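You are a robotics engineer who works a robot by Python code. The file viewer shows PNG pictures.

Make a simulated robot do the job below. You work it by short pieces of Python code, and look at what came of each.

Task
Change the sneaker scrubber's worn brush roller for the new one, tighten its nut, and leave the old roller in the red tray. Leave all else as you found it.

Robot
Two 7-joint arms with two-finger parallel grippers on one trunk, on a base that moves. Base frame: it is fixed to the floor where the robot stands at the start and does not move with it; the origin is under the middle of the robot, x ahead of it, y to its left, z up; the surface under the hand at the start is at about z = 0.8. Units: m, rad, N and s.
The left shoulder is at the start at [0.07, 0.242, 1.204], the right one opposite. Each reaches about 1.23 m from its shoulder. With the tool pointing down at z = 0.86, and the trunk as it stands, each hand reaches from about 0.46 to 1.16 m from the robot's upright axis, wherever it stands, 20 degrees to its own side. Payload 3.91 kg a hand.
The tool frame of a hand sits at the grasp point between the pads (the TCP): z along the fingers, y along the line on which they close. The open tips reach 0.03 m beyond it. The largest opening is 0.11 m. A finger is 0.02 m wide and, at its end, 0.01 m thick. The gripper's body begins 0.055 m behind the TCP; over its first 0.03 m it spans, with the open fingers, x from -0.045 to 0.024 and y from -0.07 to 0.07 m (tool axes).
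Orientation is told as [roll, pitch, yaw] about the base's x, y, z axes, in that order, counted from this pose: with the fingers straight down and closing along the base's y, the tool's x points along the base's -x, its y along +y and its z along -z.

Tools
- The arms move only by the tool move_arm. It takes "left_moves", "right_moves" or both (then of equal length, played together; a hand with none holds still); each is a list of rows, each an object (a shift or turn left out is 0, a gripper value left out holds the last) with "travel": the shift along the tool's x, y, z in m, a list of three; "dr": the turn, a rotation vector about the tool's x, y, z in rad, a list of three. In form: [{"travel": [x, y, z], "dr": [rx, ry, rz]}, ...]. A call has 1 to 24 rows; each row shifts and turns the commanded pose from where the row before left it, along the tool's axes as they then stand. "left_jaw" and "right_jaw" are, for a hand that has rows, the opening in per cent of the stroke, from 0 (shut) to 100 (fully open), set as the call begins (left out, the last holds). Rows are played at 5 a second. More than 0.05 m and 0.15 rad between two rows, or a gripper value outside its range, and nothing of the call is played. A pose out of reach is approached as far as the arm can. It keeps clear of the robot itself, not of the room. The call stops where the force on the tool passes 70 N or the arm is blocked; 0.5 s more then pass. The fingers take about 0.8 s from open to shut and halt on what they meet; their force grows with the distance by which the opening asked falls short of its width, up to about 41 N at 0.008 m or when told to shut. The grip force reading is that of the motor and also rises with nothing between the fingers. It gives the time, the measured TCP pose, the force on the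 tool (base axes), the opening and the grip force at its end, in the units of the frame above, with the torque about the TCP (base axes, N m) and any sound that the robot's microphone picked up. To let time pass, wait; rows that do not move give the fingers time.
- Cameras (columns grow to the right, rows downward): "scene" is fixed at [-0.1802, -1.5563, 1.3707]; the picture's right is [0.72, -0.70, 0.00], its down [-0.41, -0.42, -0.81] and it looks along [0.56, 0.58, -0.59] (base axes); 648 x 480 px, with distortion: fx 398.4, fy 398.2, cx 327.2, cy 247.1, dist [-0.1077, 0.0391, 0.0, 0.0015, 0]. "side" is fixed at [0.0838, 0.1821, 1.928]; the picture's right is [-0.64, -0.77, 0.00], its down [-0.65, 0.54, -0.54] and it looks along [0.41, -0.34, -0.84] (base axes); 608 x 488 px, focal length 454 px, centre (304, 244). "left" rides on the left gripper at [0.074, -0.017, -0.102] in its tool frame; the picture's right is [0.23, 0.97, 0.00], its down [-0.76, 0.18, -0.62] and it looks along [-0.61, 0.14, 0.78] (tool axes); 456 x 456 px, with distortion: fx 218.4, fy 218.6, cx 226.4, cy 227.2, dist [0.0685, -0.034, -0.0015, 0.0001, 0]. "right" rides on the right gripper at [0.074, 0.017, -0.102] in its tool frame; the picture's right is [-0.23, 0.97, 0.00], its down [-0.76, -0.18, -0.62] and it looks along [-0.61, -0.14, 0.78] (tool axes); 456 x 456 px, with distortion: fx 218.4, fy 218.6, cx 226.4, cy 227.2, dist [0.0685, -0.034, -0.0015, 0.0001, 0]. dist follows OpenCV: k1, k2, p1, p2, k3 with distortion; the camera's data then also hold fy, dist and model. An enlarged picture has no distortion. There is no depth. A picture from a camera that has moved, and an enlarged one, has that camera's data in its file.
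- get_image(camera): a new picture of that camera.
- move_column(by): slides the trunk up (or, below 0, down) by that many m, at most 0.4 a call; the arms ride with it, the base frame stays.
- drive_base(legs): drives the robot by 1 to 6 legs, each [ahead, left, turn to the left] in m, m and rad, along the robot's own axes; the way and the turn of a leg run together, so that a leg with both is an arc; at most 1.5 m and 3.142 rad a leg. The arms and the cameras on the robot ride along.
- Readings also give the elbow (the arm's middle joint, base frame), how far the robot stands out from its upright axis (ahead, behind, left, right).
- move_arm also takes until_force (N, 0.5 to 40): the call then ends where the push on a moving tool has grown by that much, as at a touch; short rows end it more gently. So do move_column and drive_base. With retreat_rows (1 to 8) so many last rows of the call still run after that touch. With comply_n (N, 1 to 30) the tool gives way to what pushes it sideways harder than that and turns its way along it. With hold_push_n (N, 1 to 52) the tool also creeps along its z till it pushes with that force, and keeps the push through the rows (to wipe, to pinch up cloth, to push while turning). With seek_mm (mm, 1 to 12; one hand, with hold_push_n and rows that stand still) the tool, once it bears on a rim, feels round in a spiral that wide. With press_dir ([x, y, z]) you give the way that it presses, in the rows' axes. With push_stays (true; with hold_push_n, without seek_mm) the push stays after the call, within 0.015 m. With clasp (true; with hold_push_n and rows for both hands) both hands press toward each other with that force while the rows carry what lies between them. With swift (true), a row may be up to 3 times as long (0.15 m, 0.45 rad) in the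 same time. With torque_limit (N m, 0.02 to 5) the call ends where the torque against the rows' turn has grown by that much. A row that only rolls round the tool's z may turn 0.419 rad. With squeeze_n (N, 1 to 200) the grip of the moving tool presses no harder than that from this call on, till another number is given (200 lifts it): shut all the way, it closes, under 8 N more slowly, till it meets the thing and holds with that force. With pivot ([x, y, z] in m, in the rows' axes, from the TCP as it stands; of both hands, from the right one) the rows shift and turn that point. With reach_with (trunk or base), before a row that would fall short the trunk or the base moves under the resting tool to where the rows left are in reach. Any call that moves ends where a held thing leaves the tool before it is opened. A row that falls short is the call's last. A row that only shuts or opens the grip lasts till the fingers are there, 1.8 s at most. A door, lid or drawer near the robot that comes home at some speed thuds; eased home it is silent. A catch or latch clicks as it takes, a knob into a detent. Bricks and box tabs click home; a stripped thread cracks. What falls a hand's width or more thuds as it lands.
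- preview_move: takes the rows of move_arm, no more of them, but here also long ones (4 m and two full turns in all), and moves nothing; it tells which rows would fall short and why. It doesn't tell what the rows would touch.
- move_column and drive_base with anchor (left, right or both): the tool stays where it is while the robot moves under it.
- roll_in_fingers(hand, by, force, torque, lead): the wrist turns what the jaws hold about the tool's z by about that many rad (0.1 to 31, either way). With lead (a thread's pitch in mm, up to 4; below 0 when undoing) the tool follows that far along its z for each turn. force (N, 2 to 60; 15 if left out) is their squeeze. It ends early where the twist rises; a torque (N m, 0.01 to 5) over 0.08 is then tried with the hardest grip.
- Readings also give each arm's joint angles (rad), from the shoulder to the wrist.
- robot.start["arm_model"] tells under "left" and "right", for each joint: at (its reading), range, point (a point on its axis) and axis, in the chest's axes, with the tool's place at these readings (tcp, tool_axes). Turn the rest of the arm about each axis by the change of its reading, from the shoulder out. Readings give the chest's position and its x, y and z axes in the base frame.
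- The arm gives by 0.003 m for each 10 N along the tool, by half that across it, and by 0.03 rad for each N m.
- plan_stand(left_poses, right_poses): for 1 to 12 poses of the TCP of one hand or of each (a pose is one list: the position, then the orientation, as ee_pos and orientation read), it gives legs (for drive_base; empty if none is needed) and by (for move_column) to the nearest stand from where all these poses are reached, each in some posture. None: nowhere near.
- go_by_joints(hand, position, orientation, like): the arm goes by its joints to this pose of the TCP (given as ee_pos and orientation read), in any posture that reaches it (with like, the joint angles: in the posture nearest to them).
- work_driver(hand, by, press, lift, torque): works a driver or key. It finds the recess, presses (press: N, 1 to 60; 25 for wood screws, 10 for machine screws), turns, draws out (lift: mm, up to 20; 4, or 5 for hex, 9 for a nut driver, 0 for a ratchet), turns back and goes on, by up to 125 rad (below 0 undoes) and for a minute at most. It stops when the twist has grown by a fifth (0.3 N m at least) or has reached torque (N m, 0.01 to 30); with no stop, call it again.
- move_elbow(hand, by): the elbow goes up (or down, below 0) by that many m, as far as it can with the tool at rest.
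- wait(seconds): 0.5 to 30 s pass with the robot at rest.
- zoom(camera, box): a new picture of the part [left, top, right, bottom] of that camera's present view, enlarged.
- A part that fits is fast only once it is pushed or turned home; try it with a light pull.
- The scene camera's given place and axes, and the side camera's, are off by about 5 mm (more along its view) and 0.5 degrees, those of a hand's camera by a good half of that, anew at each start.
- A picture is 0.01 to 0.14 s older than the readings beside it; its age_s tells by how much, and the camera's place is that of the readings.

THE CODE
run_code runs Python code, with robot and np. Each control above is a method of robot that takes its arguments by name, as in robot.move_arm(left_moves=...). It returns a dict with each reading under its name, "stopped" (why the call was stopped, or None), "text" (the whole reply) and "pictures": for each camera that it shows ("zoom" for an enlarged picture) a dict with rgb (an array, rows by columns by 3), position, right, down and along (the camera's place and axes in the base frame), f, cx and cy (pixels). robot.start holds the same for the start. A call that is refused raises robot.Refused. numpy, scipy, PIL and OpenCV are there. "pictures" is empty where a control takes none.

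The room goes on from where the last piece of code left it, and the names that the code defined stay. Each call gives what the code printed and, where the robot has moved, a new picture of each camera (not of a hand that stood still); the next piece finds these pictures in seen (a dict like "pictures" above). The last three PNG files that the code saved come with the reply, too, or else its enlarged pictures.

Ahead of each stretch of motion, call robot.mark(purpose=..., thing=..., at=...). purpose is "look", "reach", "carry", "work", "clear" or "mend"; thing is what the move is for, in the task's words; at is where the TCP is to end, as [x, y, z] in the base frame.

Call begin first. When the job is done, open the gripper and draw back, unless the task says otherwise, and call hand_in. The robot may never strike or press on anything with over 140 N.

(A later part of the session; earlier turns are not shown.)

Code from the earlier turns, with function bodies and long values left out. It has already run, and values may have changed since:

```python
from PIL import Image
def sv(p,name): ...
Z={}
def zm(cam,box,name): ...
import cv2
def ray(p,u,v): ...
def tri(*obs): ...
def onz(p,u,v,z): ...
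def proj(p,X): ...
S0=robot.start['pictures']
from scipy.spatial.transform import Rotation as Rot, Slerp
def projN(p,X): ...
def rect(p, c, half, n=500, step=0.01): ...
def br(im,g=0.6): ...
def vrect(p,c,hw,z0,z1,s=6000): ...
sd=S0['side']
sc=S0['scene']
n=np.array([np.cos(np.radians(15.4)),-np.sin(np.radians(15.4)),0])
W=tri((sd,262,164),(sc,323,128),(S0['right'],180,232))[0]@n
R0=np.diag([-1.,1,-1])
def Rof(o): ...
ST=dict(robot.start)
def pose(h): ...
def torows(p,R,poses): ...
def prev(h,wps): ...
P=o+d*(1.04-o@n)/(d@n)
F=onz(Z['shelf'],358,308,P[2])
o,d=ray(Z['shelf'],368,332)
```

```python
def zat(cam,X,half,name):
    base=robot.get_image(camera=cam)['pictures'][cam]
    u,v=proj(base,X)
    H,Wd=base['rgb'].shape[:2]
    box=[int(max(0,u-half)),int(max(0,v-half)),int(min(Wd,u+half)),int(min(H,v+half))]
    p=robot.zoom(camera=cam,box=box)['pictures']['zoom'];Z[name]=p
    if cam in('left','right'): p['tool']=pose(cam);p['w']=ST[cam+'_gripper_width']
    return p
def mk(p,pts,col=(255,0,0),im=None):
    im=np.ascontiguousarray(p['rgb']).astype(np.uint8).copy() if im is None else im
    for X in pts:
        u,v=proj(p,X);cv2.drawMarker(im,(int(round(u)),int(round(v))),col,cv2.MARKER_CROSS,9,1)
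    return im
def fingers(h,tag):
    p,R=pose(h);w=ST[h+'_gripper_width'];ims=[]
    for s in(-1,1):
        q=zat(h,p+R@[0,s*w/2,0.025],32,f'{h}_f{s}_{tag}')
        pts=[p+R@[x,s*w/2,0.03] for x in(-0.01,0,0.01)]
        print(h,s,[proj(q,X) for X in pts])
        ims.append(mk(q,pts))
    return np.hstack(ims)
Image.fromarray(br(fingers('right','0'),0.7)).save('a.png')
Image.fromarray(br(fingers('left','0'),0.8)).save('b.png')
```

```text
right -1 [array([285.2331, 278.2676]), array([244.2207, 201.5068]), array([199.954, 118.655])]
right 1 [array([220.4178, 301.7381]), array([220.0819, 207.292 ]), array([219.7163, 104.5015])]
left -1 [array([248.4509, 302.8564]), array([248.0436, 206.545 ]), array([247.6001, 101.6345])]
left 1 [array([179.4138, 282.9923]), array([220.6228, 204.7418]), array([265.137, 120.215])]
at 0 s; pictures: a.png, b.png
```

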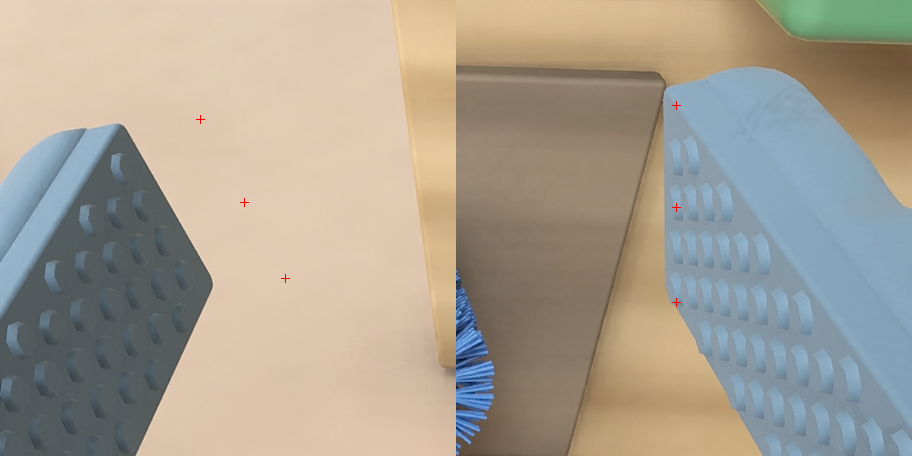

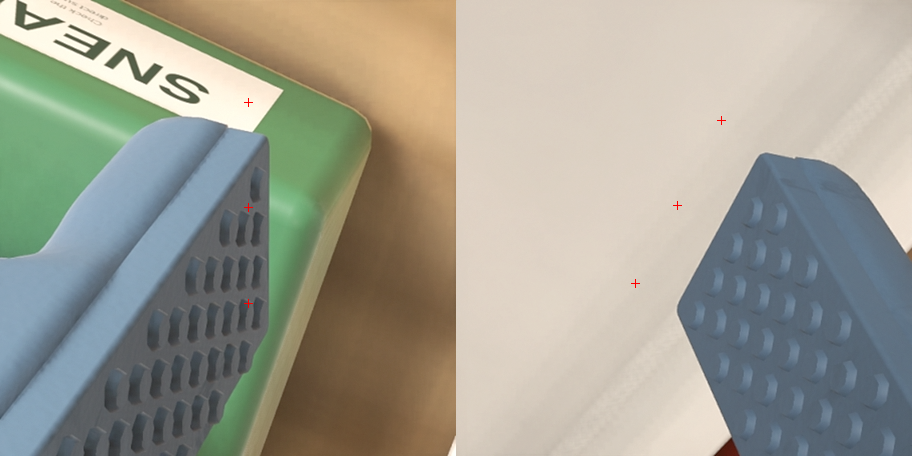

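```python
from scipy.interpolate import PchipInterpolator
def upd(r,show=True):
    ST.update({k:v for k,v in r.items() if k!='pictures'})
    if show: print(r['text'])
    return r
def path(h,wps,N=None,vmax=0.04,wmax=0.12,start=None):
    """smooth path through waypoints [x,y,z,roll,pitch,yaw]; returns poses"""
    p,R=pose(h) if start is None else start
    o=Rot.from_matrix(R@R0).as_euler('xyz')
    P=np.array([np.r_[p,o]]+[np.array(w,float) for w in wps])
    seg=np.maximum(np.linalg.norm(np.diff(P[:,:3],axis=0),axis=1)/vmax,np.linalg.norm(np.diff(P[:,3:],axis=0),axis=1)/wmax)+1e-6
    s=np.r_[0,np.cumsum(seg)];f=PchipInterpolator(s,P,axis=0)
    D=f(np.linspace(0,s[-1],600))
    L=np.r_[0,np.cumsum(np.maximum(np.linalg.norm(np.diff(D[:,:3],axis=0),axis=1)/vmax,np.linalg.norm(np.diff(D[:,3:],axis=0),axis=1)/wmax)+1e-9)]
    if N is None: N=int(np.ceil(L[-1]+1.6))
    k=np.arange(N);wt=np.minimum(1,np.minimum((k+1)*0.4,(N-k)*0.35));c=np.cumsum(wt)/wt.sum()*L[-1]
    Q=np.stack([np.interp(c,L,D[:,i]) for i in range(6)],1)
    return [(q[:3],Rof(q[3:])) for q in Q]
def rows(h,wps,**k):
    p,R=pose(h);return torows(p,R,path(h,wps,**k))
def go(h,wps,jaw=None,N=None,vmax=0.04,wmax=0.12,still=0,**kw):
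    rw=rows(h,wps,N=N,vmax=vmax,wmax=wmax)+[{'travel':[0,0,0]}]*still
    a={h+'_moves':rw}
    if jaw is not None:a[h+'_jaw']=jaw
    return upd(robot.move_arm(**a,**kw))
for k in('r1','new_r'): Z[k]['tool']=pose('right')
for k in('lab2','tr_l','cab4'): Z[k]['tool']=pose('left')
S0['right']['tool']=pose('right');S0['left']['tool']=pose('left')
def zb(cam,box,name):
    p=robot.zoom(camera=cam,box=box)['pictures']['zoom'];Z[name]=p
    if cam in('left','right'): p['tool']=pose(cam);p['w']=ST[cam+'_gripper_width']
    return p
zb('right',[215,140,315,240],'mat_r0');zb('right',[380,35,456,160],'bars_r0')
zb('right',[10,265,130,365],'scrA_r');zb('right',[270,230,400,330],'scrB_r')
zb('left',[55,225,185,325],'scrA_l');zb('left',[315,260,435,360],'scrB_l')
zb('left',[25,120,115,210],'bars_l0');zb('side',[125,245,185,305],'bars_s')
robot.mark(purpose='reach',thing="the worn roller's nut",at=[0.757,0.051,1.025])
r=go('right',[[0.757,0.051,1.025,0,0,-1.073]],jaw=50)
```

```text
time_s: 3.4
left_ee_pos: [0.6306, 0.3919, 1.1305]
left_orientation: [-0.002, 0.004, 0.001]
left_force: [0.1, -0.3, 0.4]
left_wrist_torque: [-0.01, 0.02, 0.01]
left_gripper_width: 0.1099
left_finger_force: 0.0
left_joint angles: [1.112, 1.127, -0.749, 2.103, 1.599, -2.011, 0.901]
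left_elbow: [0.3095, 0.7218, 1.1134]
right_ee_pos: [0.7571, 0.0499, 1.0278]
right_orientation: [-0.001, 0.002, -1.07]
right_force: [0.5, -0.2, -0.5]
right_wrist_torque: [0.02, -0.03, -0.01]
right_gripper_width: 0.0551
right_finger_force: 0.1
right_joint angles: [1.487, 0.405, -1.421, 1.719, -1.639, 1.691, -0.766]
right_elbow: [0.5776, -0.4188, 1.1652]
right joints allow a turn about the tool's z of: [3.84, -2.094]
trunk travel left (down, up): [-0.649, 0.291]
robot x, y, heading: [-0.002, 0.0006, 0.002]
stands out: [0.818, 0.27, 0.82, 0.498]
chest position: [0.0108, 0.0038, 1.2008]
chest axes: [[1.0, 0.0001, -0.0095], [-0.0001, 1.0, -0.003], [0.0095, 0.003, 1.0]]
at 3 s; pictures: scene, right, side, 047_zoom.png, 048_zoom.png, 049_zoom.png
```

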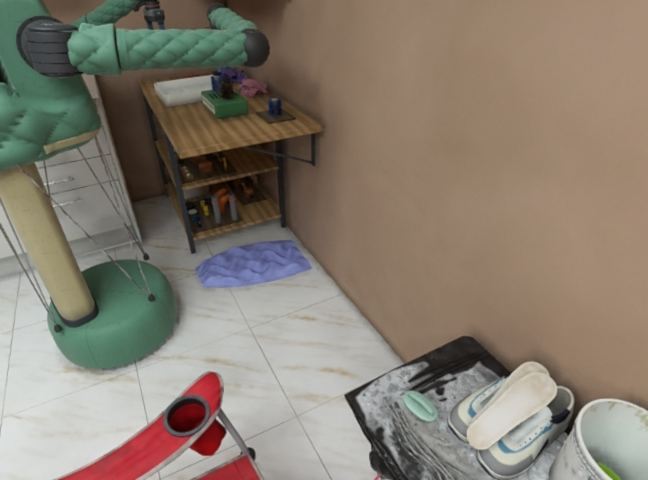

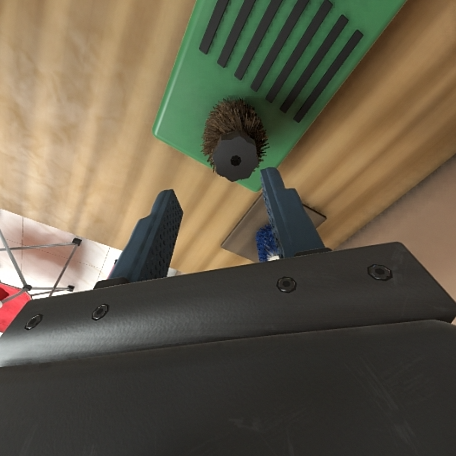

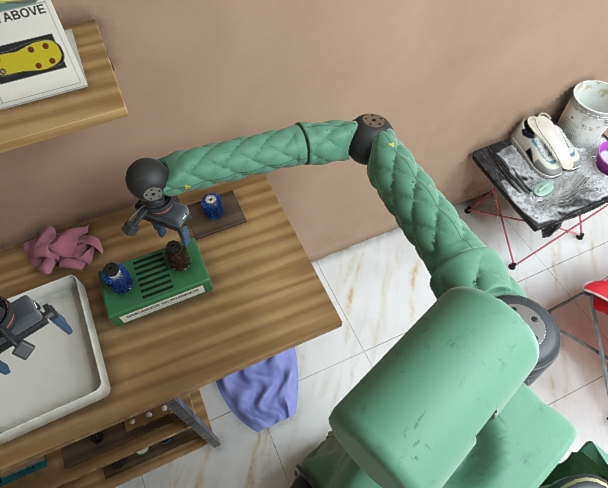

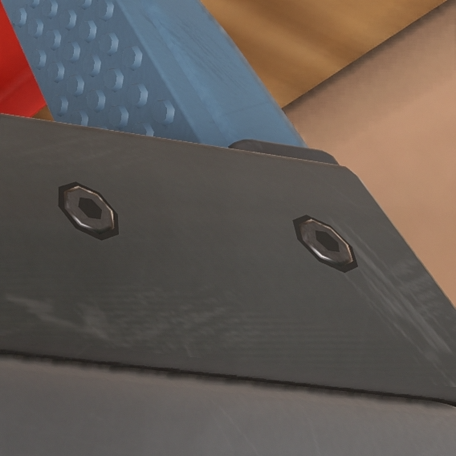

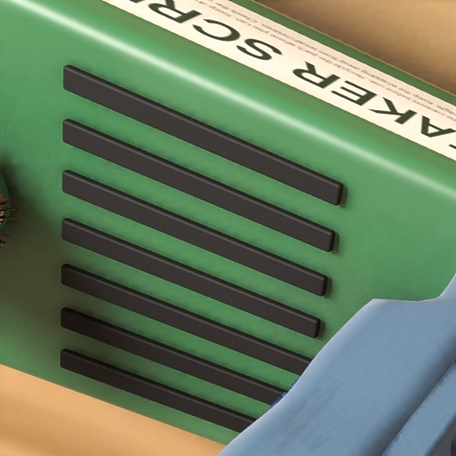

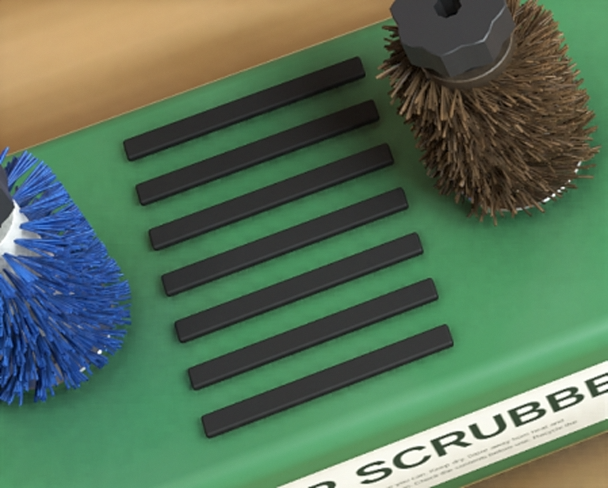

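```python
Image.fromarray(br(fingers('right','1'),0.6)).save('a.png')
a=zb('right',[200,125,270,195],'nut_r1');b=zb('right',[190,0,370,140],'bars_r1')
Image.fromarray(br(np.hstack([a['rgb'],b['rgb'],Z['bars_r0']['rgb']]),0.6)).save('b.png')
a=zb('side',[145,205,205,265],'h_s1');b=zb('scene',[205,62,251,100],'h_c1')
Image.fromarray(br(np.hstack([a['rgb'][:480],b['rgb']]),0.7)).save('c.png')
for k in ['nut_r1','r1']:
    p,R=Z[k]['tool'];print(R.T@(Z[k]['position']-p))
p,R=pose('right');q=seen['right'];print(R.T@(q['position']-p),R.T@q['right'],R.T@q['down'],R.T@q['along'])
q=S0['right'];p,R=q['tool'];print(R.T@(q['position']-p),R.T@q['right'],R.T@q['down'],R.T@q['along'])
q=S0['left'];p,R=q['tool'];print(R.T@(q['position']-p),R.T@q['right'],R.T@q['down'],R.T@q['along'])
```

```text
right -1 [array([267.0908, 285.9719]), array([234.6214, 205.5283]), array([199.5209, 118.5658])]
right 1 [array([236.5623, 293.9676]), array([224.1428, 204.8811]), array([210.6619, 108.1806])]
Traceback (most recent call last):
  File "code12", line 5, in <module>
    Image.fromarray(br(np.hstack([a['rgb'][:480],b['rgb']]),0.7)).save('c.png')
                       ~~~~~~~~~^^^^^^^^^^^^^^^^^^^^^^^^^^^
ValueError: all the input array dimensions except for the concatenation axis must match exactly, but along dimension 0, the array at index 0 has size 480 and the array at index 1 has size 481
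at 3 s; pictures: a.png, b.png
```

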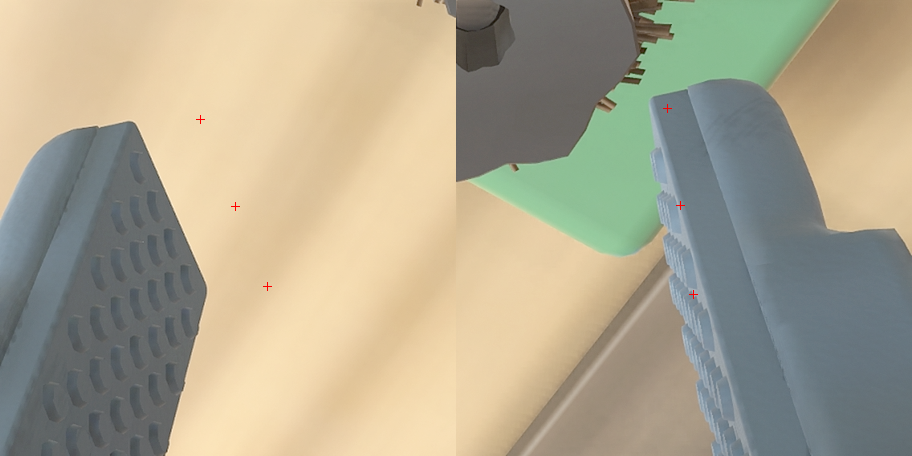

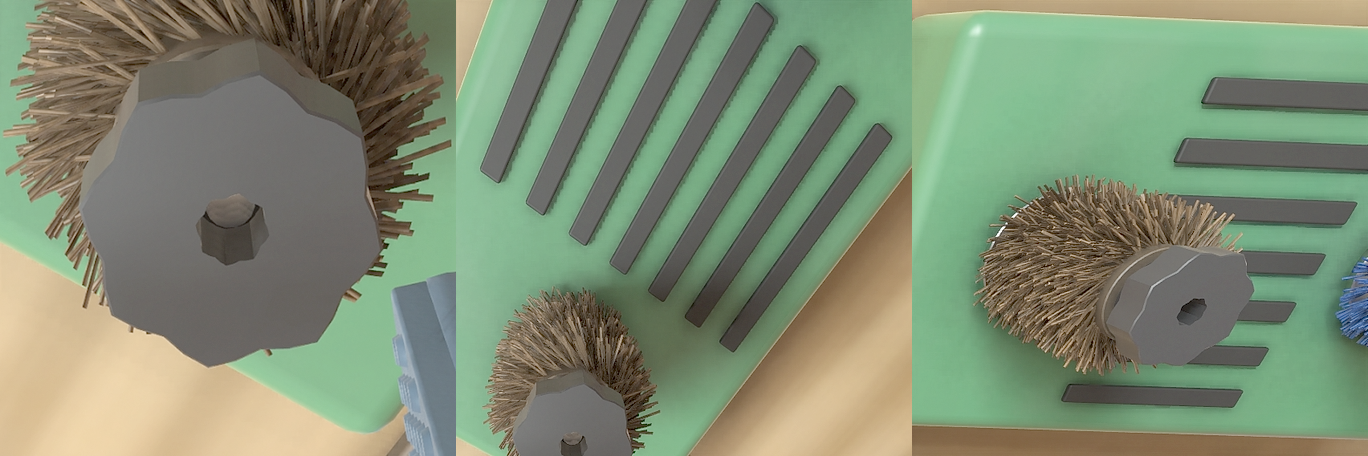

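```python
def hs(*ims):
    H=max(i.shape[0] for i in ims);return np.hstack([np.pad(np.asarray(i),((0,H-i.shape[0]),(0,0),(0,0))) for i in ims]).astype(np.uint8)
def show(name,*ims,g=0.7): Image.fromarray(br(hs(*ims),g)).save(name+'.png')
p,R=pose('right');w=ST['right_gripper_width']
pts=[p+R@[x,s*w/2,0.03] for x in(-.01,.01) for s in(-1,1)]
show('a',mk(Z['h_s1'],pts),mk(Z['h_c1'],pts))
show('b',Z['scrA_r']['rgb'],Z['scrB_r']['rgb'],Z['scrA_l']['rgb'])
show('c',Z['mat_r0']['rgb'],Z['both_s']['rgb'])
for q in [seen['right']]: print(R.T@(q['position']-p),R.T@q['right'],R.T@q['down'],R.T@q['along'])
q=S0['right'];p,R=q['tool'];print(R.T@(q['position']-p),R.T@q['right'],R.T@q['down'],R.T@q['along'])
q=S0['left'];p,R=q['tool'];print(R.T@(q['position']-p),R.T@q['right'],R.T@q['down'],R.T@q['along'])
print(onz(Z['nut_r1'],233,229,0.9744),onz(Z['r1'],319,256,0.9744))
```

```text
[ 0.0742  0.0184 -0.1037] [-0.2276  0.9737 -0.001 ] [-0.761  -0.1784 -0.6237] [-0.6076 -0.1411  0.7815]
[ 0.0745  0.0181 -0.1031] [-0.227   0.9739  0.0003] [-0.7599 -0.1769 -0.6255] [-0.6091 -0.1422  0.7802]
[ 0.0726 -0.0165 -0.103 ] [0.2257 0.9742 0.0008] [-0.7599  0.1766 -0.6255] [-0.6096  0.1406  0.7802]
[0.7611 0.0654 0.9744] [0.7594 0.0541 0.9744]
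at 3 s; pictures: a.png, b.png, c.png
```

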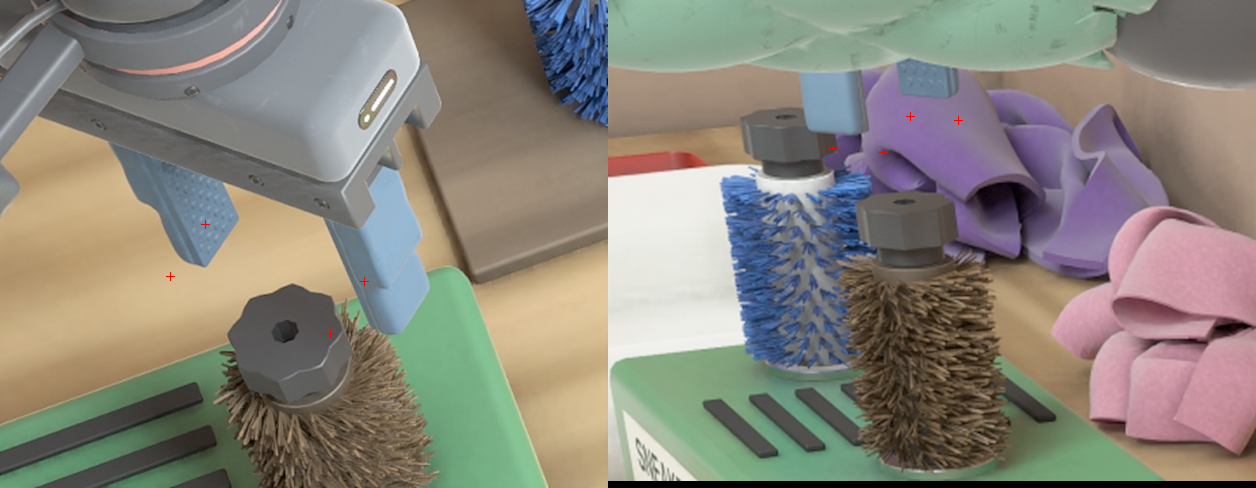

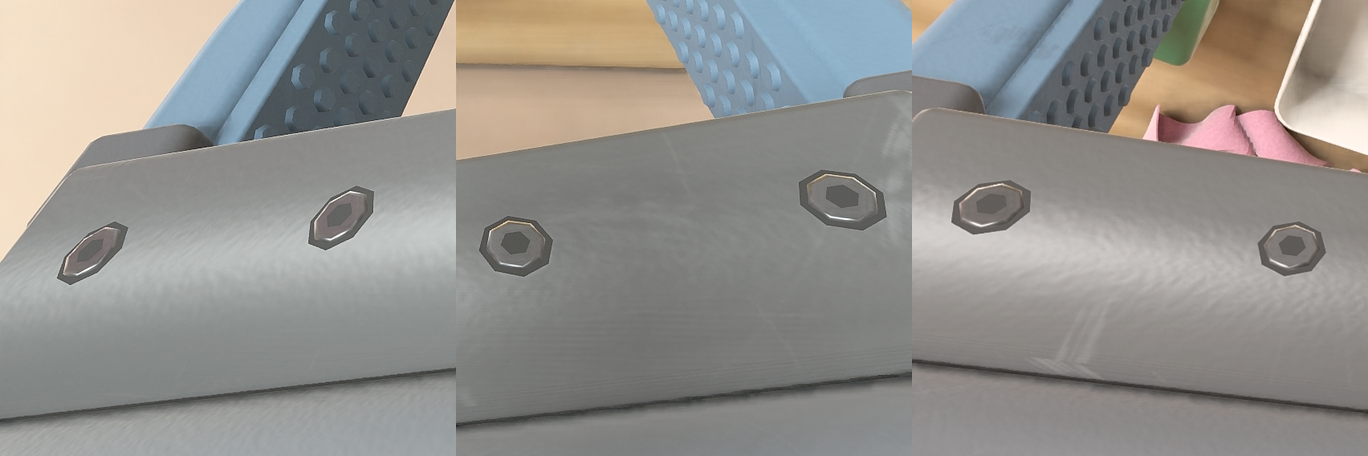

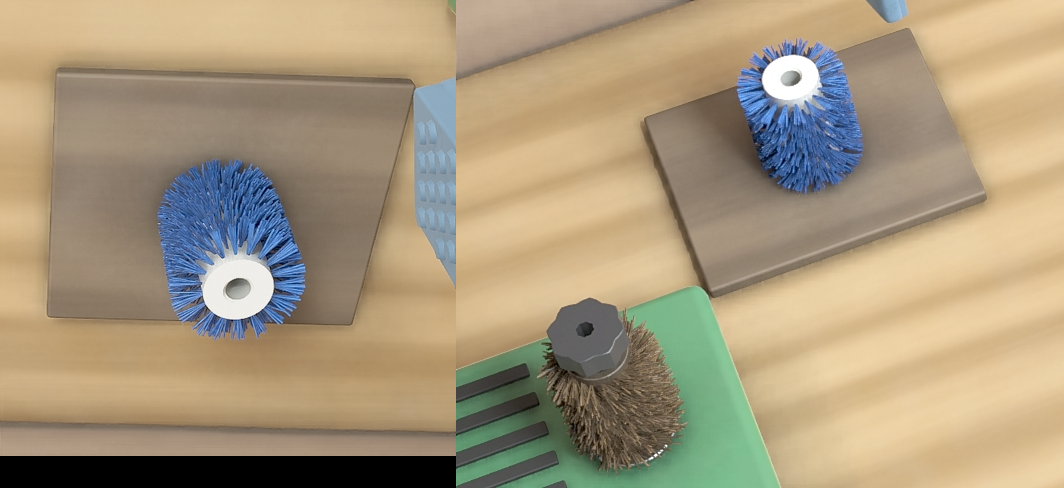

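```python
from scipy.optimize import least_squares
def axes(p):
    A=np.stack([p['right'],p['down'],p['along']],1).astype(float);U,_,V=np.linalg.svd(A);return U@V
STN={'side':dict(cam='side',pic=S0['side']),'scene':dict(cam='scene',pic=S0['scene']),
 'R0':dict(cam='right',pic=S0['right'],tool=S0['right']['tool'],w=0.11),'L0':dict(cam='left',pic=S0['left'],tool=S0['left']['tool'],w=0.1099)}
def station(name,h):
    STN[name]=dict(cam=h,pic=robot.get_image(camera=h)['pictures'][h],tool=pose(h),w=ST[h+'_gripper_width']);return STN[name]['pic']
station('R1','right')
MOUNT={}
for h,k in(('right','R0'),('left','L0')):
    p,R=STN[k]['tool'];q=STN[k]['pic'];MOUNT[h]=(R.T@(q['position']-p),R.T@axes(q))
OBS=[]
def ob(st,zn,feat,u,v,sig=1.5):
    p=Z[zn];o,d=ray(p,u,v);OBS.append((st,feat,axes(STN[st]['pic']).T@d,sig/p['f'],zn))
for st,zn,L in [
 ('R1','bars_r1',dict(b0R=(34,177.5),b1R=(78.5,210),b6R=(269.5,348),b6L=(428,129.5),b4L=(353.5,53),b3L=(310.5,10.5))),
 ('R0','bars_r0',dict(b0R=(298,90.5),b1R=(270,150.5),b6R=(154.5,393.5),b6L=(327,399.5),b4L=(378.5,312.5),b3L=(408,265))),
 ('L0','bars_l0',dict(b0R=(64.5,77),b0L=(340.5,193.5),b1R=(63.5,130),b6R=(61,358),b3L=(318.5,328.5))),
 ('side','bars_s',dict(b6L=(125.5,150.5),b6R=(361.5,65),b0L=(204,425.5),b0R=(450,333),b1R=(435,287),b4L=(151.5,239),b3L=(164.5,285))),
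 ('scene','h_c1',dict(b0L=(103.5,400),b0R=(160,453),b1R=(206.5,446),b6R=(439.5,416.5))),
 ('side','both_s',dict(nut=(129,329),new=(335,78),mFL=(254,292),mFR=(529,196),mBR=(453,29),mBL=(187,119))),
 ('side','h_s1',dict(nut=(285.5,331.5))),('side','s1',dict(nut2=(114.5,225.5))),
 ('scene','old_c',dict(nut=(293,107),nut2=(168,17))),('scene','new_c',dict(new=(319,129),mFL=(81,298),mFR=(248,431),mBR=(593,373))),
 ('R0','r1',dict(nut=(319,256))),('R0','new_r',dict(new=(241,283))),('R0','mat_r0',dict(mFL=(414,83),mFR=(56,71),mBR=(48,316),mBL=(352,324))),
 ('R1','nut_r1',dict(nut=(233,229)))]:
    for k,uv in L.items(): ob(st,zn,k,*uv)
for st,zn,fs,s,x,u,v in [('R0','right_f-1_0','R0',-1,1,121,123),('R0','right_f-1_0','R0',-1,-1,213,285),('R0','right_f1_0','R0',1,1,208,87),('R0','right_f1_0','R0',1,-1,211,288),
  ('R1','right_f-1_1','R1',-1,1,133,121),('R1','right_f-1_1','R1',-1,-1,207,290),('R1','right_f1_1','R1',1,1,194,97),
  ('L0','left_f-1_0','L0',-1,1,268,134),('L0','left_f-1_0','L0',-1,-1,268,327),('L0','left_f1_0','L0',1,1,308,152),('L0','left_f1_0','L0',1,-1,221,309),
  ('side','h_s1','R1',-1,1,205,267),('side','h_s1','R1',-1,-1,240,217),('scene','h_c1','R1',1,1,291,94),('scene','h_c1','R1',1,-1,341,98),('scene','h_c1','R1',-1,-1,259,130)]:
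    ob(st,zn,('f',fs,s,x),u,v,2.0)
for st,zn,k,u,v in [('R0','scrA_r',-2,92.5,253),('R0','scrA_r',-1,341,217),('R0','scrB_r',1,59,244),('R0','scrB_r',2,386,197),('L0','scrA_l',-2,79,205),('L0','scrA_l',-1,380,247),('L0','scrB_l',1,89,209),('L0','scrB_l',2,326,242)]:
    ob(st,zn,('s',st,k),u,v,2.0)
def BA(verbose=True):
    global SOL
    cams=['side','scene','right','left'];sts=[k for k in STN if 'tool' in STN[k]];pts=sorted({o[1] for o in OBS if isinstance(o[1],str)})
    def unpack(x):
        i=0;C={};S={};P={}
        for c in cams:C[c]=x[i:i+6];i+=6
        for s in sts:S[s]=x[i:i+6];i+=6
        G=x[i:i+7];i+=7
        for k in pts:P[k]=x[i:i+3];i+=3
        T={s:(STN[s]['tool'][0]+S[s][:3],Rot.from_rotvec(S[s][3:]).as_matrix()@STN[s]['tool'][1]) for s in sts}
        M={h:(MOUNT[h][0]+C[h][:3],Rot.from_rotvec(C[h][3:]).as_matrix()@MOUNT[h][1]) for h in MOUNT}
        K={c:(STN[c]['pic']['position']+C[c][:3],Rot.from_rotvec(C[c][3:]).as_matrix()@axes(STN[c]['pic'])) for c in cams[:2]}
        for s in sts:
            m=M[STN[s]['cam']];K[s]=(T[s][0]+T[s][1]@m[0],T[s][1]@m[1])
        return dict(C=C,S=S,G=G,P=P,T=T,M=M,K=K)
    G0=np.array([0.01,0,0.03,0.024,-0.065,0.025,0.05]);Gs=np.array([0.0005,0.002,0.002,.02,.02,.02,.02])
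    def res(x):
        U=unpack(x);r=[];G=U['G']
        for st,f,d,sig,zn in OBS:
            if isinstance(f,str):X=U['P'][f]
            else:
                p,R=U['T'][f[1]]
                X=p+R@([f[3]*G[0],f[2]*(STN[f[1]]['w']/2+G[1]),G[2]] if f[0]=='f' else [G[3],np.sign(f[2])*G[4+abs(f[2])],G[4]])
            o,A=U['K'][st];e=A.T@(X-o);e/=np.linalg.norm(e);r.append(np.cross(e,d)/sig)
        for c in cams:r.append(U['C'][c]/(np.r_[[.006]*3,[.009]*3] if c in cams[:2] else np.r_[[.0035]*3,[.005]*3]))
        for s in sts:r.append(U['S'][s]/np.r_[[.0004]*3,[.0015]*3])
        r.append((G-G0)/Gs);return np.concatenate(r)
    x0=np.r_[np.zeros(24+6*len(sts)),G0,np.tile([0.78,0.05,0.9],len(pts))]
    s=least_squares(res,x0,x_scale=0.001,loss='soft_l1',f_scale=2);SOL=unpack(s.x)
    sd_=np.sqrt(np.diag(np.linalg.pinv(s.jac.T@s.jac)))[-3*len(pts):].reshape(-1,3)
    rr=np.linalg.norm(res(s.x)[:3*len(OBS)].reshape(-1,3),axis=1)
    print('rms',np.sqrt((rr**2).mean()),[(OBS[i][4],OBS[i][1],round(rr[i],1)) for i in np.argsort(-rr)[:5]])
    if verbose:
        for c in cams:print(c,SOL['C'][c])
        for c in sts:print(c,SOL['S'][c])
        print('G',SOL['G'])
    for k,e in zip(pts,sd_):print(k,SOL['P'][k],e)
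BA()
```

```text
rms 12.783936759689135 [('h_s1', ('f', 'R1', -1, 1), np.float64(77.5)), ('h_s1', ('f', 'R1', -1, -1), np.float64(76.6)), ('h_s1', 'nut', np.float64(3.4)), ('both_s', 'nut', np.float64(2.0)), ('both_s', 'mFR', np.float64(1.9))]
side [-0.0086 -0.0003 -0.0083  0.0107 -0.0137 -0.    ]
scene [-0.0006 -0.0039  0.0033 -0.0072 -0.0028  0.0003]
right [-0.0048  0.0031  0.0043 -0.0026 -0.0006  0.0031]
left [ 0.0001 -0.0032  0.0004 -0.0002  0.0057  0.0024]
R0 [-0.0002 -0.0002 -0.0002 -0.0005  0.0003  0.0003]
L0 [-0.     -0.0001  0.     -0.     -0.     -0.0006]
R1 [ 0.0002  0.0002  0.0002 -0.0001  0.0011  0.0003]
G [ 0.0097  0.0008  0.0281  0.0229 -0.0655  0.0253  0.0461]
b0L [0.7435 0.1893 0.8736] [0.0008 0.0007 0.0021]
b0R [0.7231 0.1124 0.8728] [0.0006 0.0006 0.002 ]
b1R [0.7406 0.1076 0.873 ] [0.0006 0.0006 0.002 ]
b3L [0.7974 0.1748 0.8724] [0.0008 0.0006 0.0022]
b4L [0.8152 0.1698 0.8727] [0.001  0.0007 0.0025]
b6L [0.8501 0.1603 0.8733] [0.0011 0.0007 0.0026]
b6R [0.8294 0.0834 0.8728] [0.0007 0.0006 0.0021]
mBL [ 0.9779 -0.0572  0.8092] [0.0029 0.0009 0.0041]
mBR [ 0.936  -0.2104  0.8078] [0.0012 0.0009 0.0023]
mFL [ 0.8541 -0.024   0.808 ] [0.001  0.0008 0.0022]
mFR [ 0.8123 -0.1767  0.8071] [0.001  0.0008 0.0021]
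new [ 0.8952 -0.1174  0.8783] [0.0009 0.0007 0.0021]
nut [0.7666 0.0608 0.9645] [0.0005 0.0005 0.0019]
nut2 [0.8069 0.2108 0.9657] [0.001  0.0012 0.0021]
at 3 s; pictures: none, as the robot has not moved
```

```python
OBS=[(o[0],('f','R1',1,o[1][3]))+o[2:] if (o[4]=='h_s1' and o[1]!='nut') else o for o in OBS]
BA()
def cal(p,st):
    """picture with calibrated pose, for a station in the fit"""
    o,A=SOL['K'][st];D=A@axes(STN[st]['pic']).T;q=dict(p);q['position']=o
    for k in('right','down','along'):q[k]=D@p[k]
    return q
NUT=SOL['P']['nut'].copy()
show('a',rect(cal(Z['nut_r1'],'R1'),NUT,0.03),vrect(cal(Z['old_c'],'scene'),NUT,0.04,0.86,0.975,s=5000))
```

```text
rms 0.43637635344440323 [('both_s', 'mFR', np.float64(0.9)), ('bars_l0', 'b0L', np.float64(0.9)), ('mat_r0', 'mFL', np.float64(0.8)), ('mat_r0', 'mBR', np.float64(0.7)), ('h_c1', ('f', 'R1', 1, 1), np.float64(0.7))]
side [ 0.0031  0.0022  0.001   0.0062 -0.0021  0.0035]
scene [ 0.0012 -0.0017  0.0009 -0.0072 -0.0051  0.0009]
right [-0.0038  0.0033  0.0041 -0.0028 -0.003   0.0032]
left [ 0.001  -0.0034  0.0002 -0.0005  0.0037  0.0018]
R0 [-0.0001 -0.0001 -0.0001 -0.0006  0.0003  0.0003]
L0 [ 0.     -0.      0.      0.0002 -0.0001 -0.0002]
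R1 [ 0.      0.0001  0.0001 -0.     -0.0001  0.0001]
G [ 0.0098  0.0013  0.0289  0.0233 -0.0655  0.0255  0.0465]
b0L [0.7437 0.1894 0.8739] [0.0007 0.0006 0.002 ]
b0R [0.7234 0.1125 0.8732] [0.0006 0.0006 0.0019]
b1R [0.7409 0.1078 0.8735] [0.0006 0.0006 0.0019]
b3L [0.7974 0.175  0.8729] [0.0008 0.0006 0.0021]
b4L [0.8153 0.1702 0.8729] [0.001  0.0007 0.0024]
b6L [0.8502 0.1607 0.8732] [0.0011 0.0007 0.0025]
b6R [0.8296 0.0837 0.8733] [0.0007 0.0006 0.0019]
mBL [ 0.9789 -0.0567  0.8083] [0.0027 0.0009 0.004 ]
mBR [ 0.9361 -0.21    0.8088] [0.0012 0.0009 0.0022]
mFL [ 0.8542 -0.0238  0.8087] [0.0009 0.0008 0.002 ]
mFR [ 0.8125 -0.1766  0.8079] [0.0009 0.0008 0.002 ]
new [ 0.8954 -0.117   0.879 ] [0.0009 0.0007 0.002 ]
nut [0.7666 0.0614 0.9654] [0.0004 0.0004 0.0018]
nut2 [0.8074 0.2117 0.9658] [0.001  0.0011 0.002 ]
at 3 s; pictures: a.png
```

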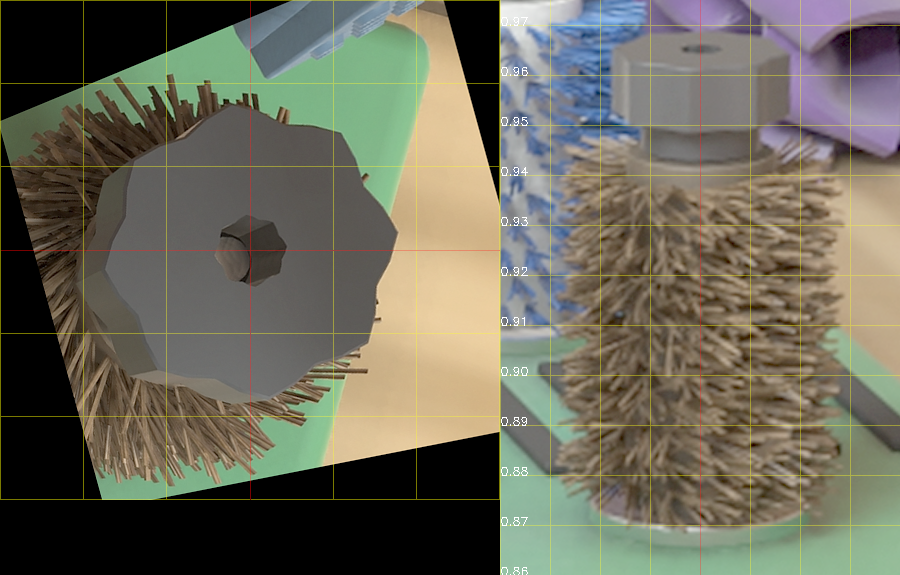

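```python
robot.mark(purpose='reach',thing="the worn roller's nut",at=[0.7665,0.0613,0.980])
r=go('right',[[0.7665,0.0613,1.004,0,0,-1.056],[0.7665,0.0613,0.980,0,0,-1.056]],vmax=0.012)
def calh(p,h):
    """calibrated pose for a picture of a hand camera taken at the present pose"""
    base=robot.get_image(camera=h)['pictures'][h];P,R=pose(h);m=SOL['M'][h]
    D=R@m[1]@axes(base).T;q=dict(p);q['position']=P+R@m[0]
    for k in('right','down','along'):q[k]=D@p[k]
    return q
station('R2','right')
a=zat('right',NUT,50,'nut_r2');b=zb('scene',[205,62,251,100],'h_c2')
show('a',a['rgb'],rect(calh(a,'right'),NUT,0.03));show('b',b['rgb'])
```

```text
time_s: 4.9
left_ee_pos: [0.6307, 0.3919, 1.1305]
left_orientation: [-0.002, 0.004, 0.001]
left_force: [-0.2, 0.4, 0.3]
left_wrist_torque: [-0.01, -0.02, 0.01]
left_gripper_width: 0.1099
left_finger_force: 0.2
left_joint angles: [1.112, 1.127, -0.749, 2.103, 1.597, -2.011, 0.901]
left_elbow: [0.3095, 0.7218, 1.1134]
right_ee_pos: [0.767, 0.0608, 0.9788]
right_orientation: [0.0, -0.008, -1.063]
right_force: [0.5, -1.3, 0.4]
right_wrist_torque: [-0.01, 0.03, 0.0]
right_gripper_width: 0.0551
right_finger_force: 0.0
right_joint angles: [1.445, 0.382, -1.459, 1.686, -1.693, 1.649, -0.789]
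right_elbow: [0.5818, -0.4117, 1.1426]
right joints allow a turn about the tool's z of: [3.84, -2.094]
trunk travel left (down, up): [-0.649, 0.291]
robot x, y, heading: [-0.002, 0.0006, 0.002]
stands out: [0.827, 0.27, 0.821, 0.485]
chest position: [0.0109, 0.0039, 1.2008]
chest axes: [[1.0, 0.0, -0.0097], [0.0, 1.0, -0.0031], [0.0097, 0.0031, 0.9999]]
at 5 s; pictures: scene, right, side, a.png, b.png
```

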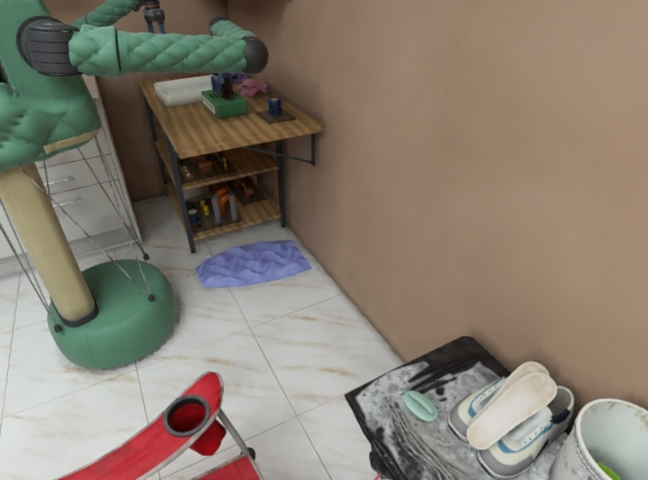

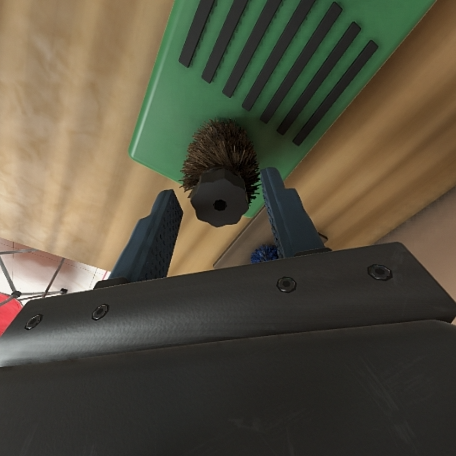

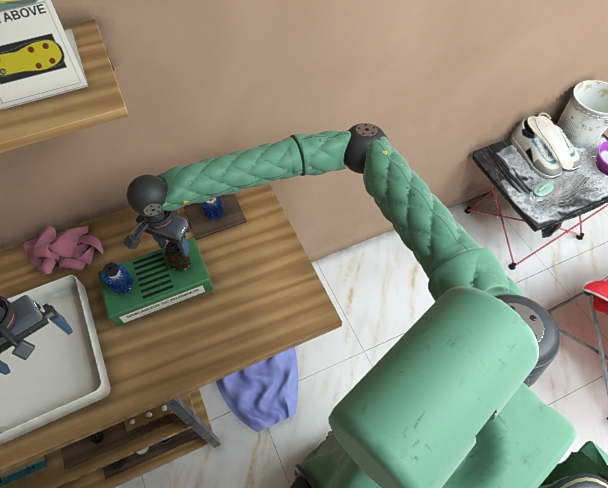

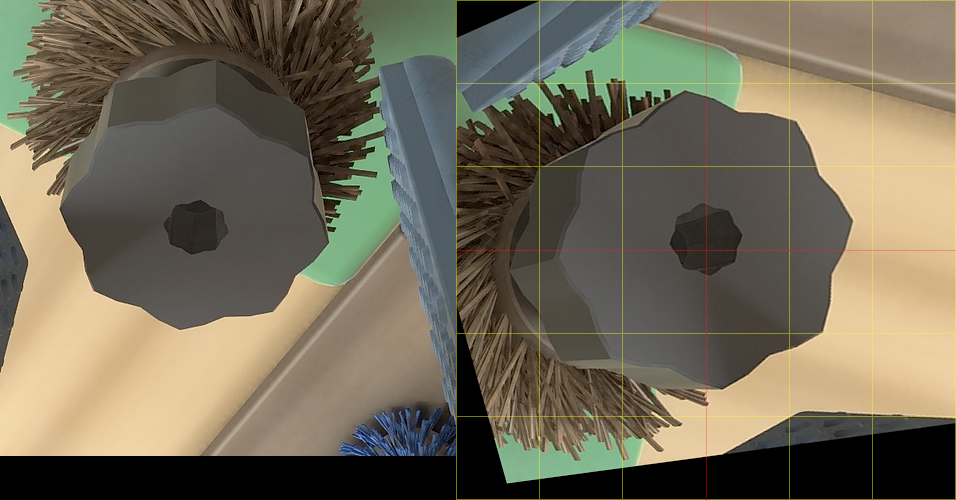

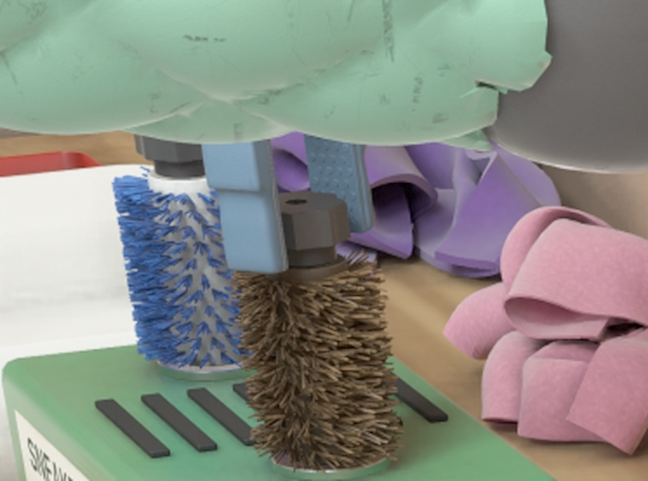

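```python
g=robot.get_image(camera='right');print(g.keys(),g['text'])
def picpose(h,q=None):
    if q is None:q=robot.get_image(camera=h)['pictures'][h]
    R=axes(q)@MOUNT[h][1].T;return q['position']-R@MOUNT[h][0],R
def eul(R): return Rot.from_matrix(R@R0).as_euler('xyz')
for s in('R0','R1','R2'):
    p,R=picpose('right',STN[s]['pic']);print(s,p,eul(R),STN[s]['tool'][0],eul(STN[s]['tool'][1]))
ob('R2','nut_r2','nut',195.5,227)
b=zb('right',[170,0,390,160],'bars_r2');show('a',b['rgb'])
q=calh(b,'right');print({k:proj(q,v) for k,v in SOL['P'].items() if k[0]=='b'})
```

```text
dict_keys(['stopped', 'text', 'taken', 'pictures']) taken
R0 [ 0.7222 -0.1623  1.1429] [-0.001  0.003 -0.   ] [ 0.7222 -0.1623  1.1429] [-0.001  0.003  0.   ]
R1 [0.7575 0.05   1.0282] [ 0.0008  0.0038 -1.0705] [0.7571 0.0499 1.0278] [-0.001  0.002 -1.07 ]
R2 [0.7656 0.0598 0.9781] [-0.0006 -0.0048 -1.0629] [0.767  0.0608 0.9788] [ 0.    -0.008 -1.063]
{'b0L': array([ 145.7507, -147.8548]), 'b0R': array([ 25.5413, 171.2051]), 'b1R': array([ 70.5454, 202.2097]), 'b3L': array([298.7233,   9.5764]), 'b4L': array([341.3415,  53.0572]), 'b6L': array([415.4483, 128.4342]), 'b6R': array([258.4468, 330.5488])}
at 5 s; pictures: a.png
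```

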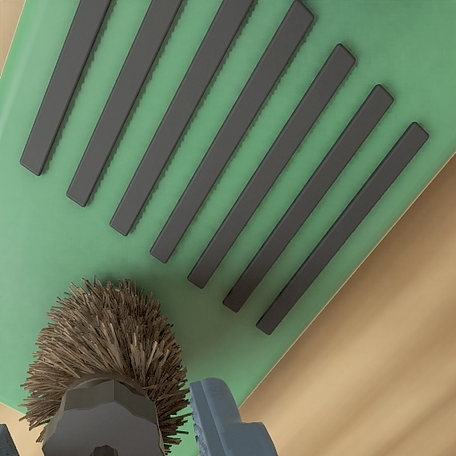

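```python
for s in('R1','R2'): STN[s]['tool']=picpose('right',STN[s]['pic'])
def pose(h): return picpose(h)
for k,uv in dict(b0R=(30,169.5),b1R=(75,201),b6R=(263,330),b6L=(422,129),b4L=(347.5,52)).items(): ob('R2','bars_r2',k,*uv)
BA()
NUT=SOL['P']['nut'].copy()
p,R=pose('right');print(p,eul(R),R.T@(NUT-p))
```

```text
rms 0.43451351025260937 [('both_s', 'mFR', np.float64(1.0)), ('bars_l0', 'b0L', np.float64(0.9)), ('mat_r0', 'mFL', np.float64(0.8)), ('mat_r0', 'mBR', np.float64(0.8)), ('h_c1', ('f', 'R1', 1, 1), np.float64(0.7))]
side [ 0.0025  0.0017  0.0011  0.0068 -0.0027  0.0035]
scene [ 0.0009 -0.0017  0.001  -0.0073 -0.0053  0.0008]
right [-0.0037  0.0033  0.0042 -0.0027 -0.004   0.0032]
left [ 0.0011 -0.0034  0.0003 -0.0005  0.0028  0.0017]
R0 [-0.0001 -0.0001 -0.0001 -0.0003  0.0003  0.0002]
L0 [ 0.      0.      0.      0.0002 -0.0002 -0.0002]
R1 [-0.0003 -0.0001  0.0001 -0.0003  0.0003  0.0001]
R2 [ 0.0003  0.0001  0.      0.     -0.      0.0002]
G [ 0.0098  0.0012  0.0289  0.0234 -0.0654  0.0255  0.0465]
b0L [0.744  0.1895 0.8742] [0.0007 0.0006 0.0019]
b0R [0.7237 0.1127 0.8735] [0.0005 0.0005 0.0018]
b1R [0.7412 0.1079 0.8737] [0.0005 0.0005 0.0018]
b3L [0.7977 0.1751 0.8731] [0.0007 0.0006 0.002 ]
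b4L [0.8156 0.1703 0.8732] [0.0008 0.0006 0.0023]
b6L [0.8506 0.1608 0.8735] [0.001  0.0006 0.0024]
b6R [0.8299 0.0839 0.8735] [0.0006 0.0005 0.0019]
mBL [ 0.9792 -0.0566  0.8086] [0.0027 0.0009 0.0039]
mBR [ 0.9364 -0.2099  0.8091] [0.0011 0.0009 0.0022]
mFL [ 0.8545 -0.0237  0.809 ] [0.0009 0.0008 0.002 ]
mFR [ 0.8128 -0.1764  0.8082] [0.0009 0.0008 0.002 ]
new [ 0.8957 -0.1169  0.8793] [0.0009 0.0006 0.002 ]
nut [0.7666 0.0614 0.9658] [0.0003 0.0004 0.0017]
nut2 [0.8076 0.2117 0.9661] [0.001  0.0011 0.002 ]
[0.7656 0.0598 0.9781] [-0.0006 -0.0048 -1.0629] [0.0009 0.0016 0.0123]
at 5 s; pictures: none, as the robot has not moved
```

```python
robot.mark(purpose='work',thing="the worn roller's nut",at=[0.7666,0.0614,0.980])
r=go('right',[[0.7666,0.0614,0.980,0,0,-1.058]],N=2,jaw=0,still=4,squeeze_n=40)
print(pose('right')[0],eul(pose('right')[1]))
if np.linalg.norm(r['right_force'])<8:
    r=upd(robot.move_arm(right_moves=[{'dr':[0,0,-0.06]}]*4+[{'dr':[0,0,-0.109]}]*5,torque_limit=0.9))
    b=zb('right',[130,0,390,260],'x');q=calh(b,'right')
    show('a',mk(q,[v for k,v in SOL['P'].items()]),rect(calh(zat('right',NUT,50,'x'),'right'),NUT,0.03))
    print(pose('right')[0],eul(pose('right')[1]))
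```

```text
time_s: 6.1
left_ee_pos: [0.6308, 0.3916, 1.1306]
left_orientation: [-0.002, 0.004, 0.001]
left_force: [-0.9, 0.3, 0.2]
left_mean force: [0.06, -0.05, 0.24]
left_wrist_torque: [0.02, 0.0, 0.01]
left_gripper_width: 0.1099
left_finger_force: 0.1
left_joint angles: [1.112, 1.127, -0.749, 2.103, 1.599, -2.009, 0.901]
left_elbow: [0.3095, 0.7218, 1.1134]
right_ee_pos: [0.767, 0.0621, 0.9789]
right_orientation: [-0.002, -0.001, -1.055]
right_force: [0.8, -3.4, -0.3]
right_mean force: [0.68, -3.09, -0.36]
right_wrist_torque: [0.03, -0.06, 0.01]
right_gripper_width: 0.0338
right_finger_force: 41.2
right_joint angles: [1.445, 0.38, -1.454, 1.682, -1.689, 1.646, -0.796]
right_elbow: [0.5833, -0.4097, 1.1403]
right joints allow a turn about the tool's z of: [3.84, -2.094]
trunk travel left (down, up): [-0.649, 0.291]
robot x, y, heading: [-0.002, 0.0006, 0.002]
stands out: [0.827, 0.27, 0.82, 0.485]
chest position: [0.011, 0.0034, 1.2008]
chest axes: [[1.0, -0.0001, -0.0097], [0.0001, 1.0, -0.0027], [0.0097, 0.0027, 0.9999]]
[0.7671 0.0618 0.9782] [ 0.0007  0.0033 -1.0572]
time_s: 8.3
left_ee_pos: [0.6308, 0.3916, 1.1306]
left_orientation: [-0.002, 0.004, 0.001]
left_force: [-0.3, 0.4, 0.6]
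left_wrist_torque: [0.03, -0.01, 0.01]
left_gripper_width: 0.1099
left_finger_force: 0.1
left_joint angles: [1.112, 1.127, -0.749, 2.103, 1.599, -2.009, 0.901]
left_elbow: [0.3098, 0.7183, 1.1138]
right_ee_pos: [0.7667, 0.0617, 0.9791]
right_orientation: [-0.001, 0.0, -0.27]
right_force: [1.2, -2.8, -1.3]
right_wrist_torque: [-0.04, -0.04, -0.03]
right_gripper_width: 0.0338
right_finger_force: 40.9
right_joint angles: [1.464, 0.384, -1.48, 1.684, -1.672, 1.628, -1.58]
right_elbow: [0.5819, -0.4085, 1.1502]
right joints allow a turn about the tool's z of: [4.712, -1.396]
trunk travel left (down, up): [-0.649, 0.291]
robot x, y, heading: [-0.002, 0.0006, 0.002]
stands out: [0.819, 0.27, 0.82, 0.485]
chest position: [0.0112, 0.0033, 1.2008]
chest axes: [[1.0, -0.0001, -0.0099], [0.0, 1.0, -0.0026], [0.0099, 0.0026, 0.9999]]
[0.7689 0.0617 0.9801] [ 0.0023  0.0019 -0.2696]
at 8 s; pictures: scene, right, side, a.png
```

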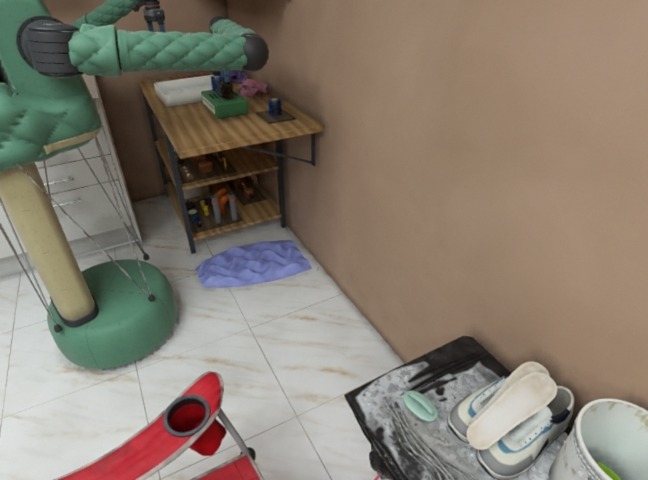

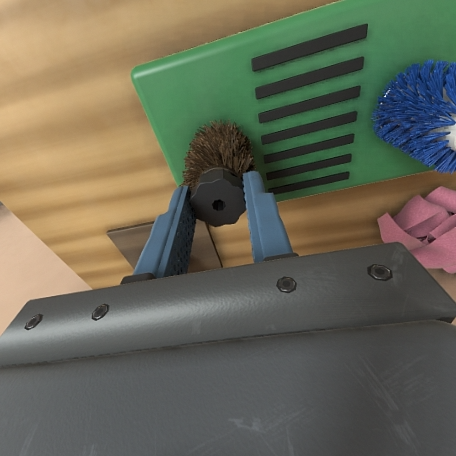

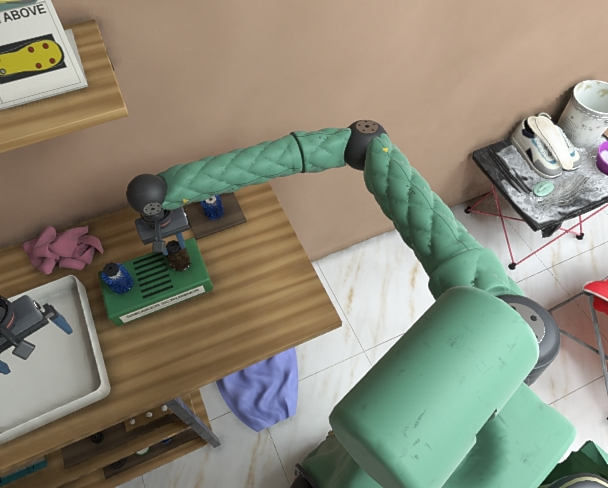

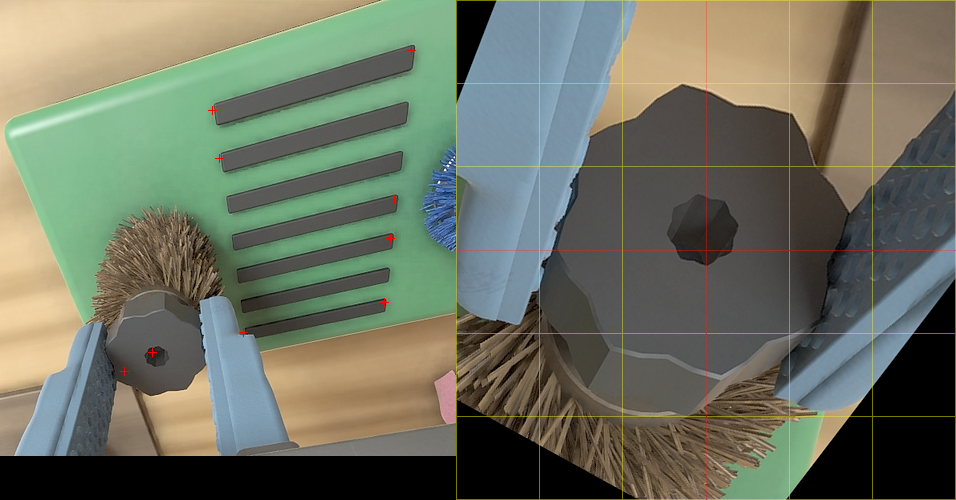

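```python
def pose(h):
    p1,R1=picpose(h);p2,R2=np.array(ST[h+'_ee_pos'],float),Rof(ST[h+'_orientation'])
    return 0.3*p1+0.7*p2,Rot.from_matrix([R1,R2]).mean([0.3,0.7]).as_matrix()
b=zb('scene',[205,62,251,100],'h_c3');show('a',Z['h_c2']['rgb'],b['rgb'])
```

```text
at 8 s; pictures: a.png
```

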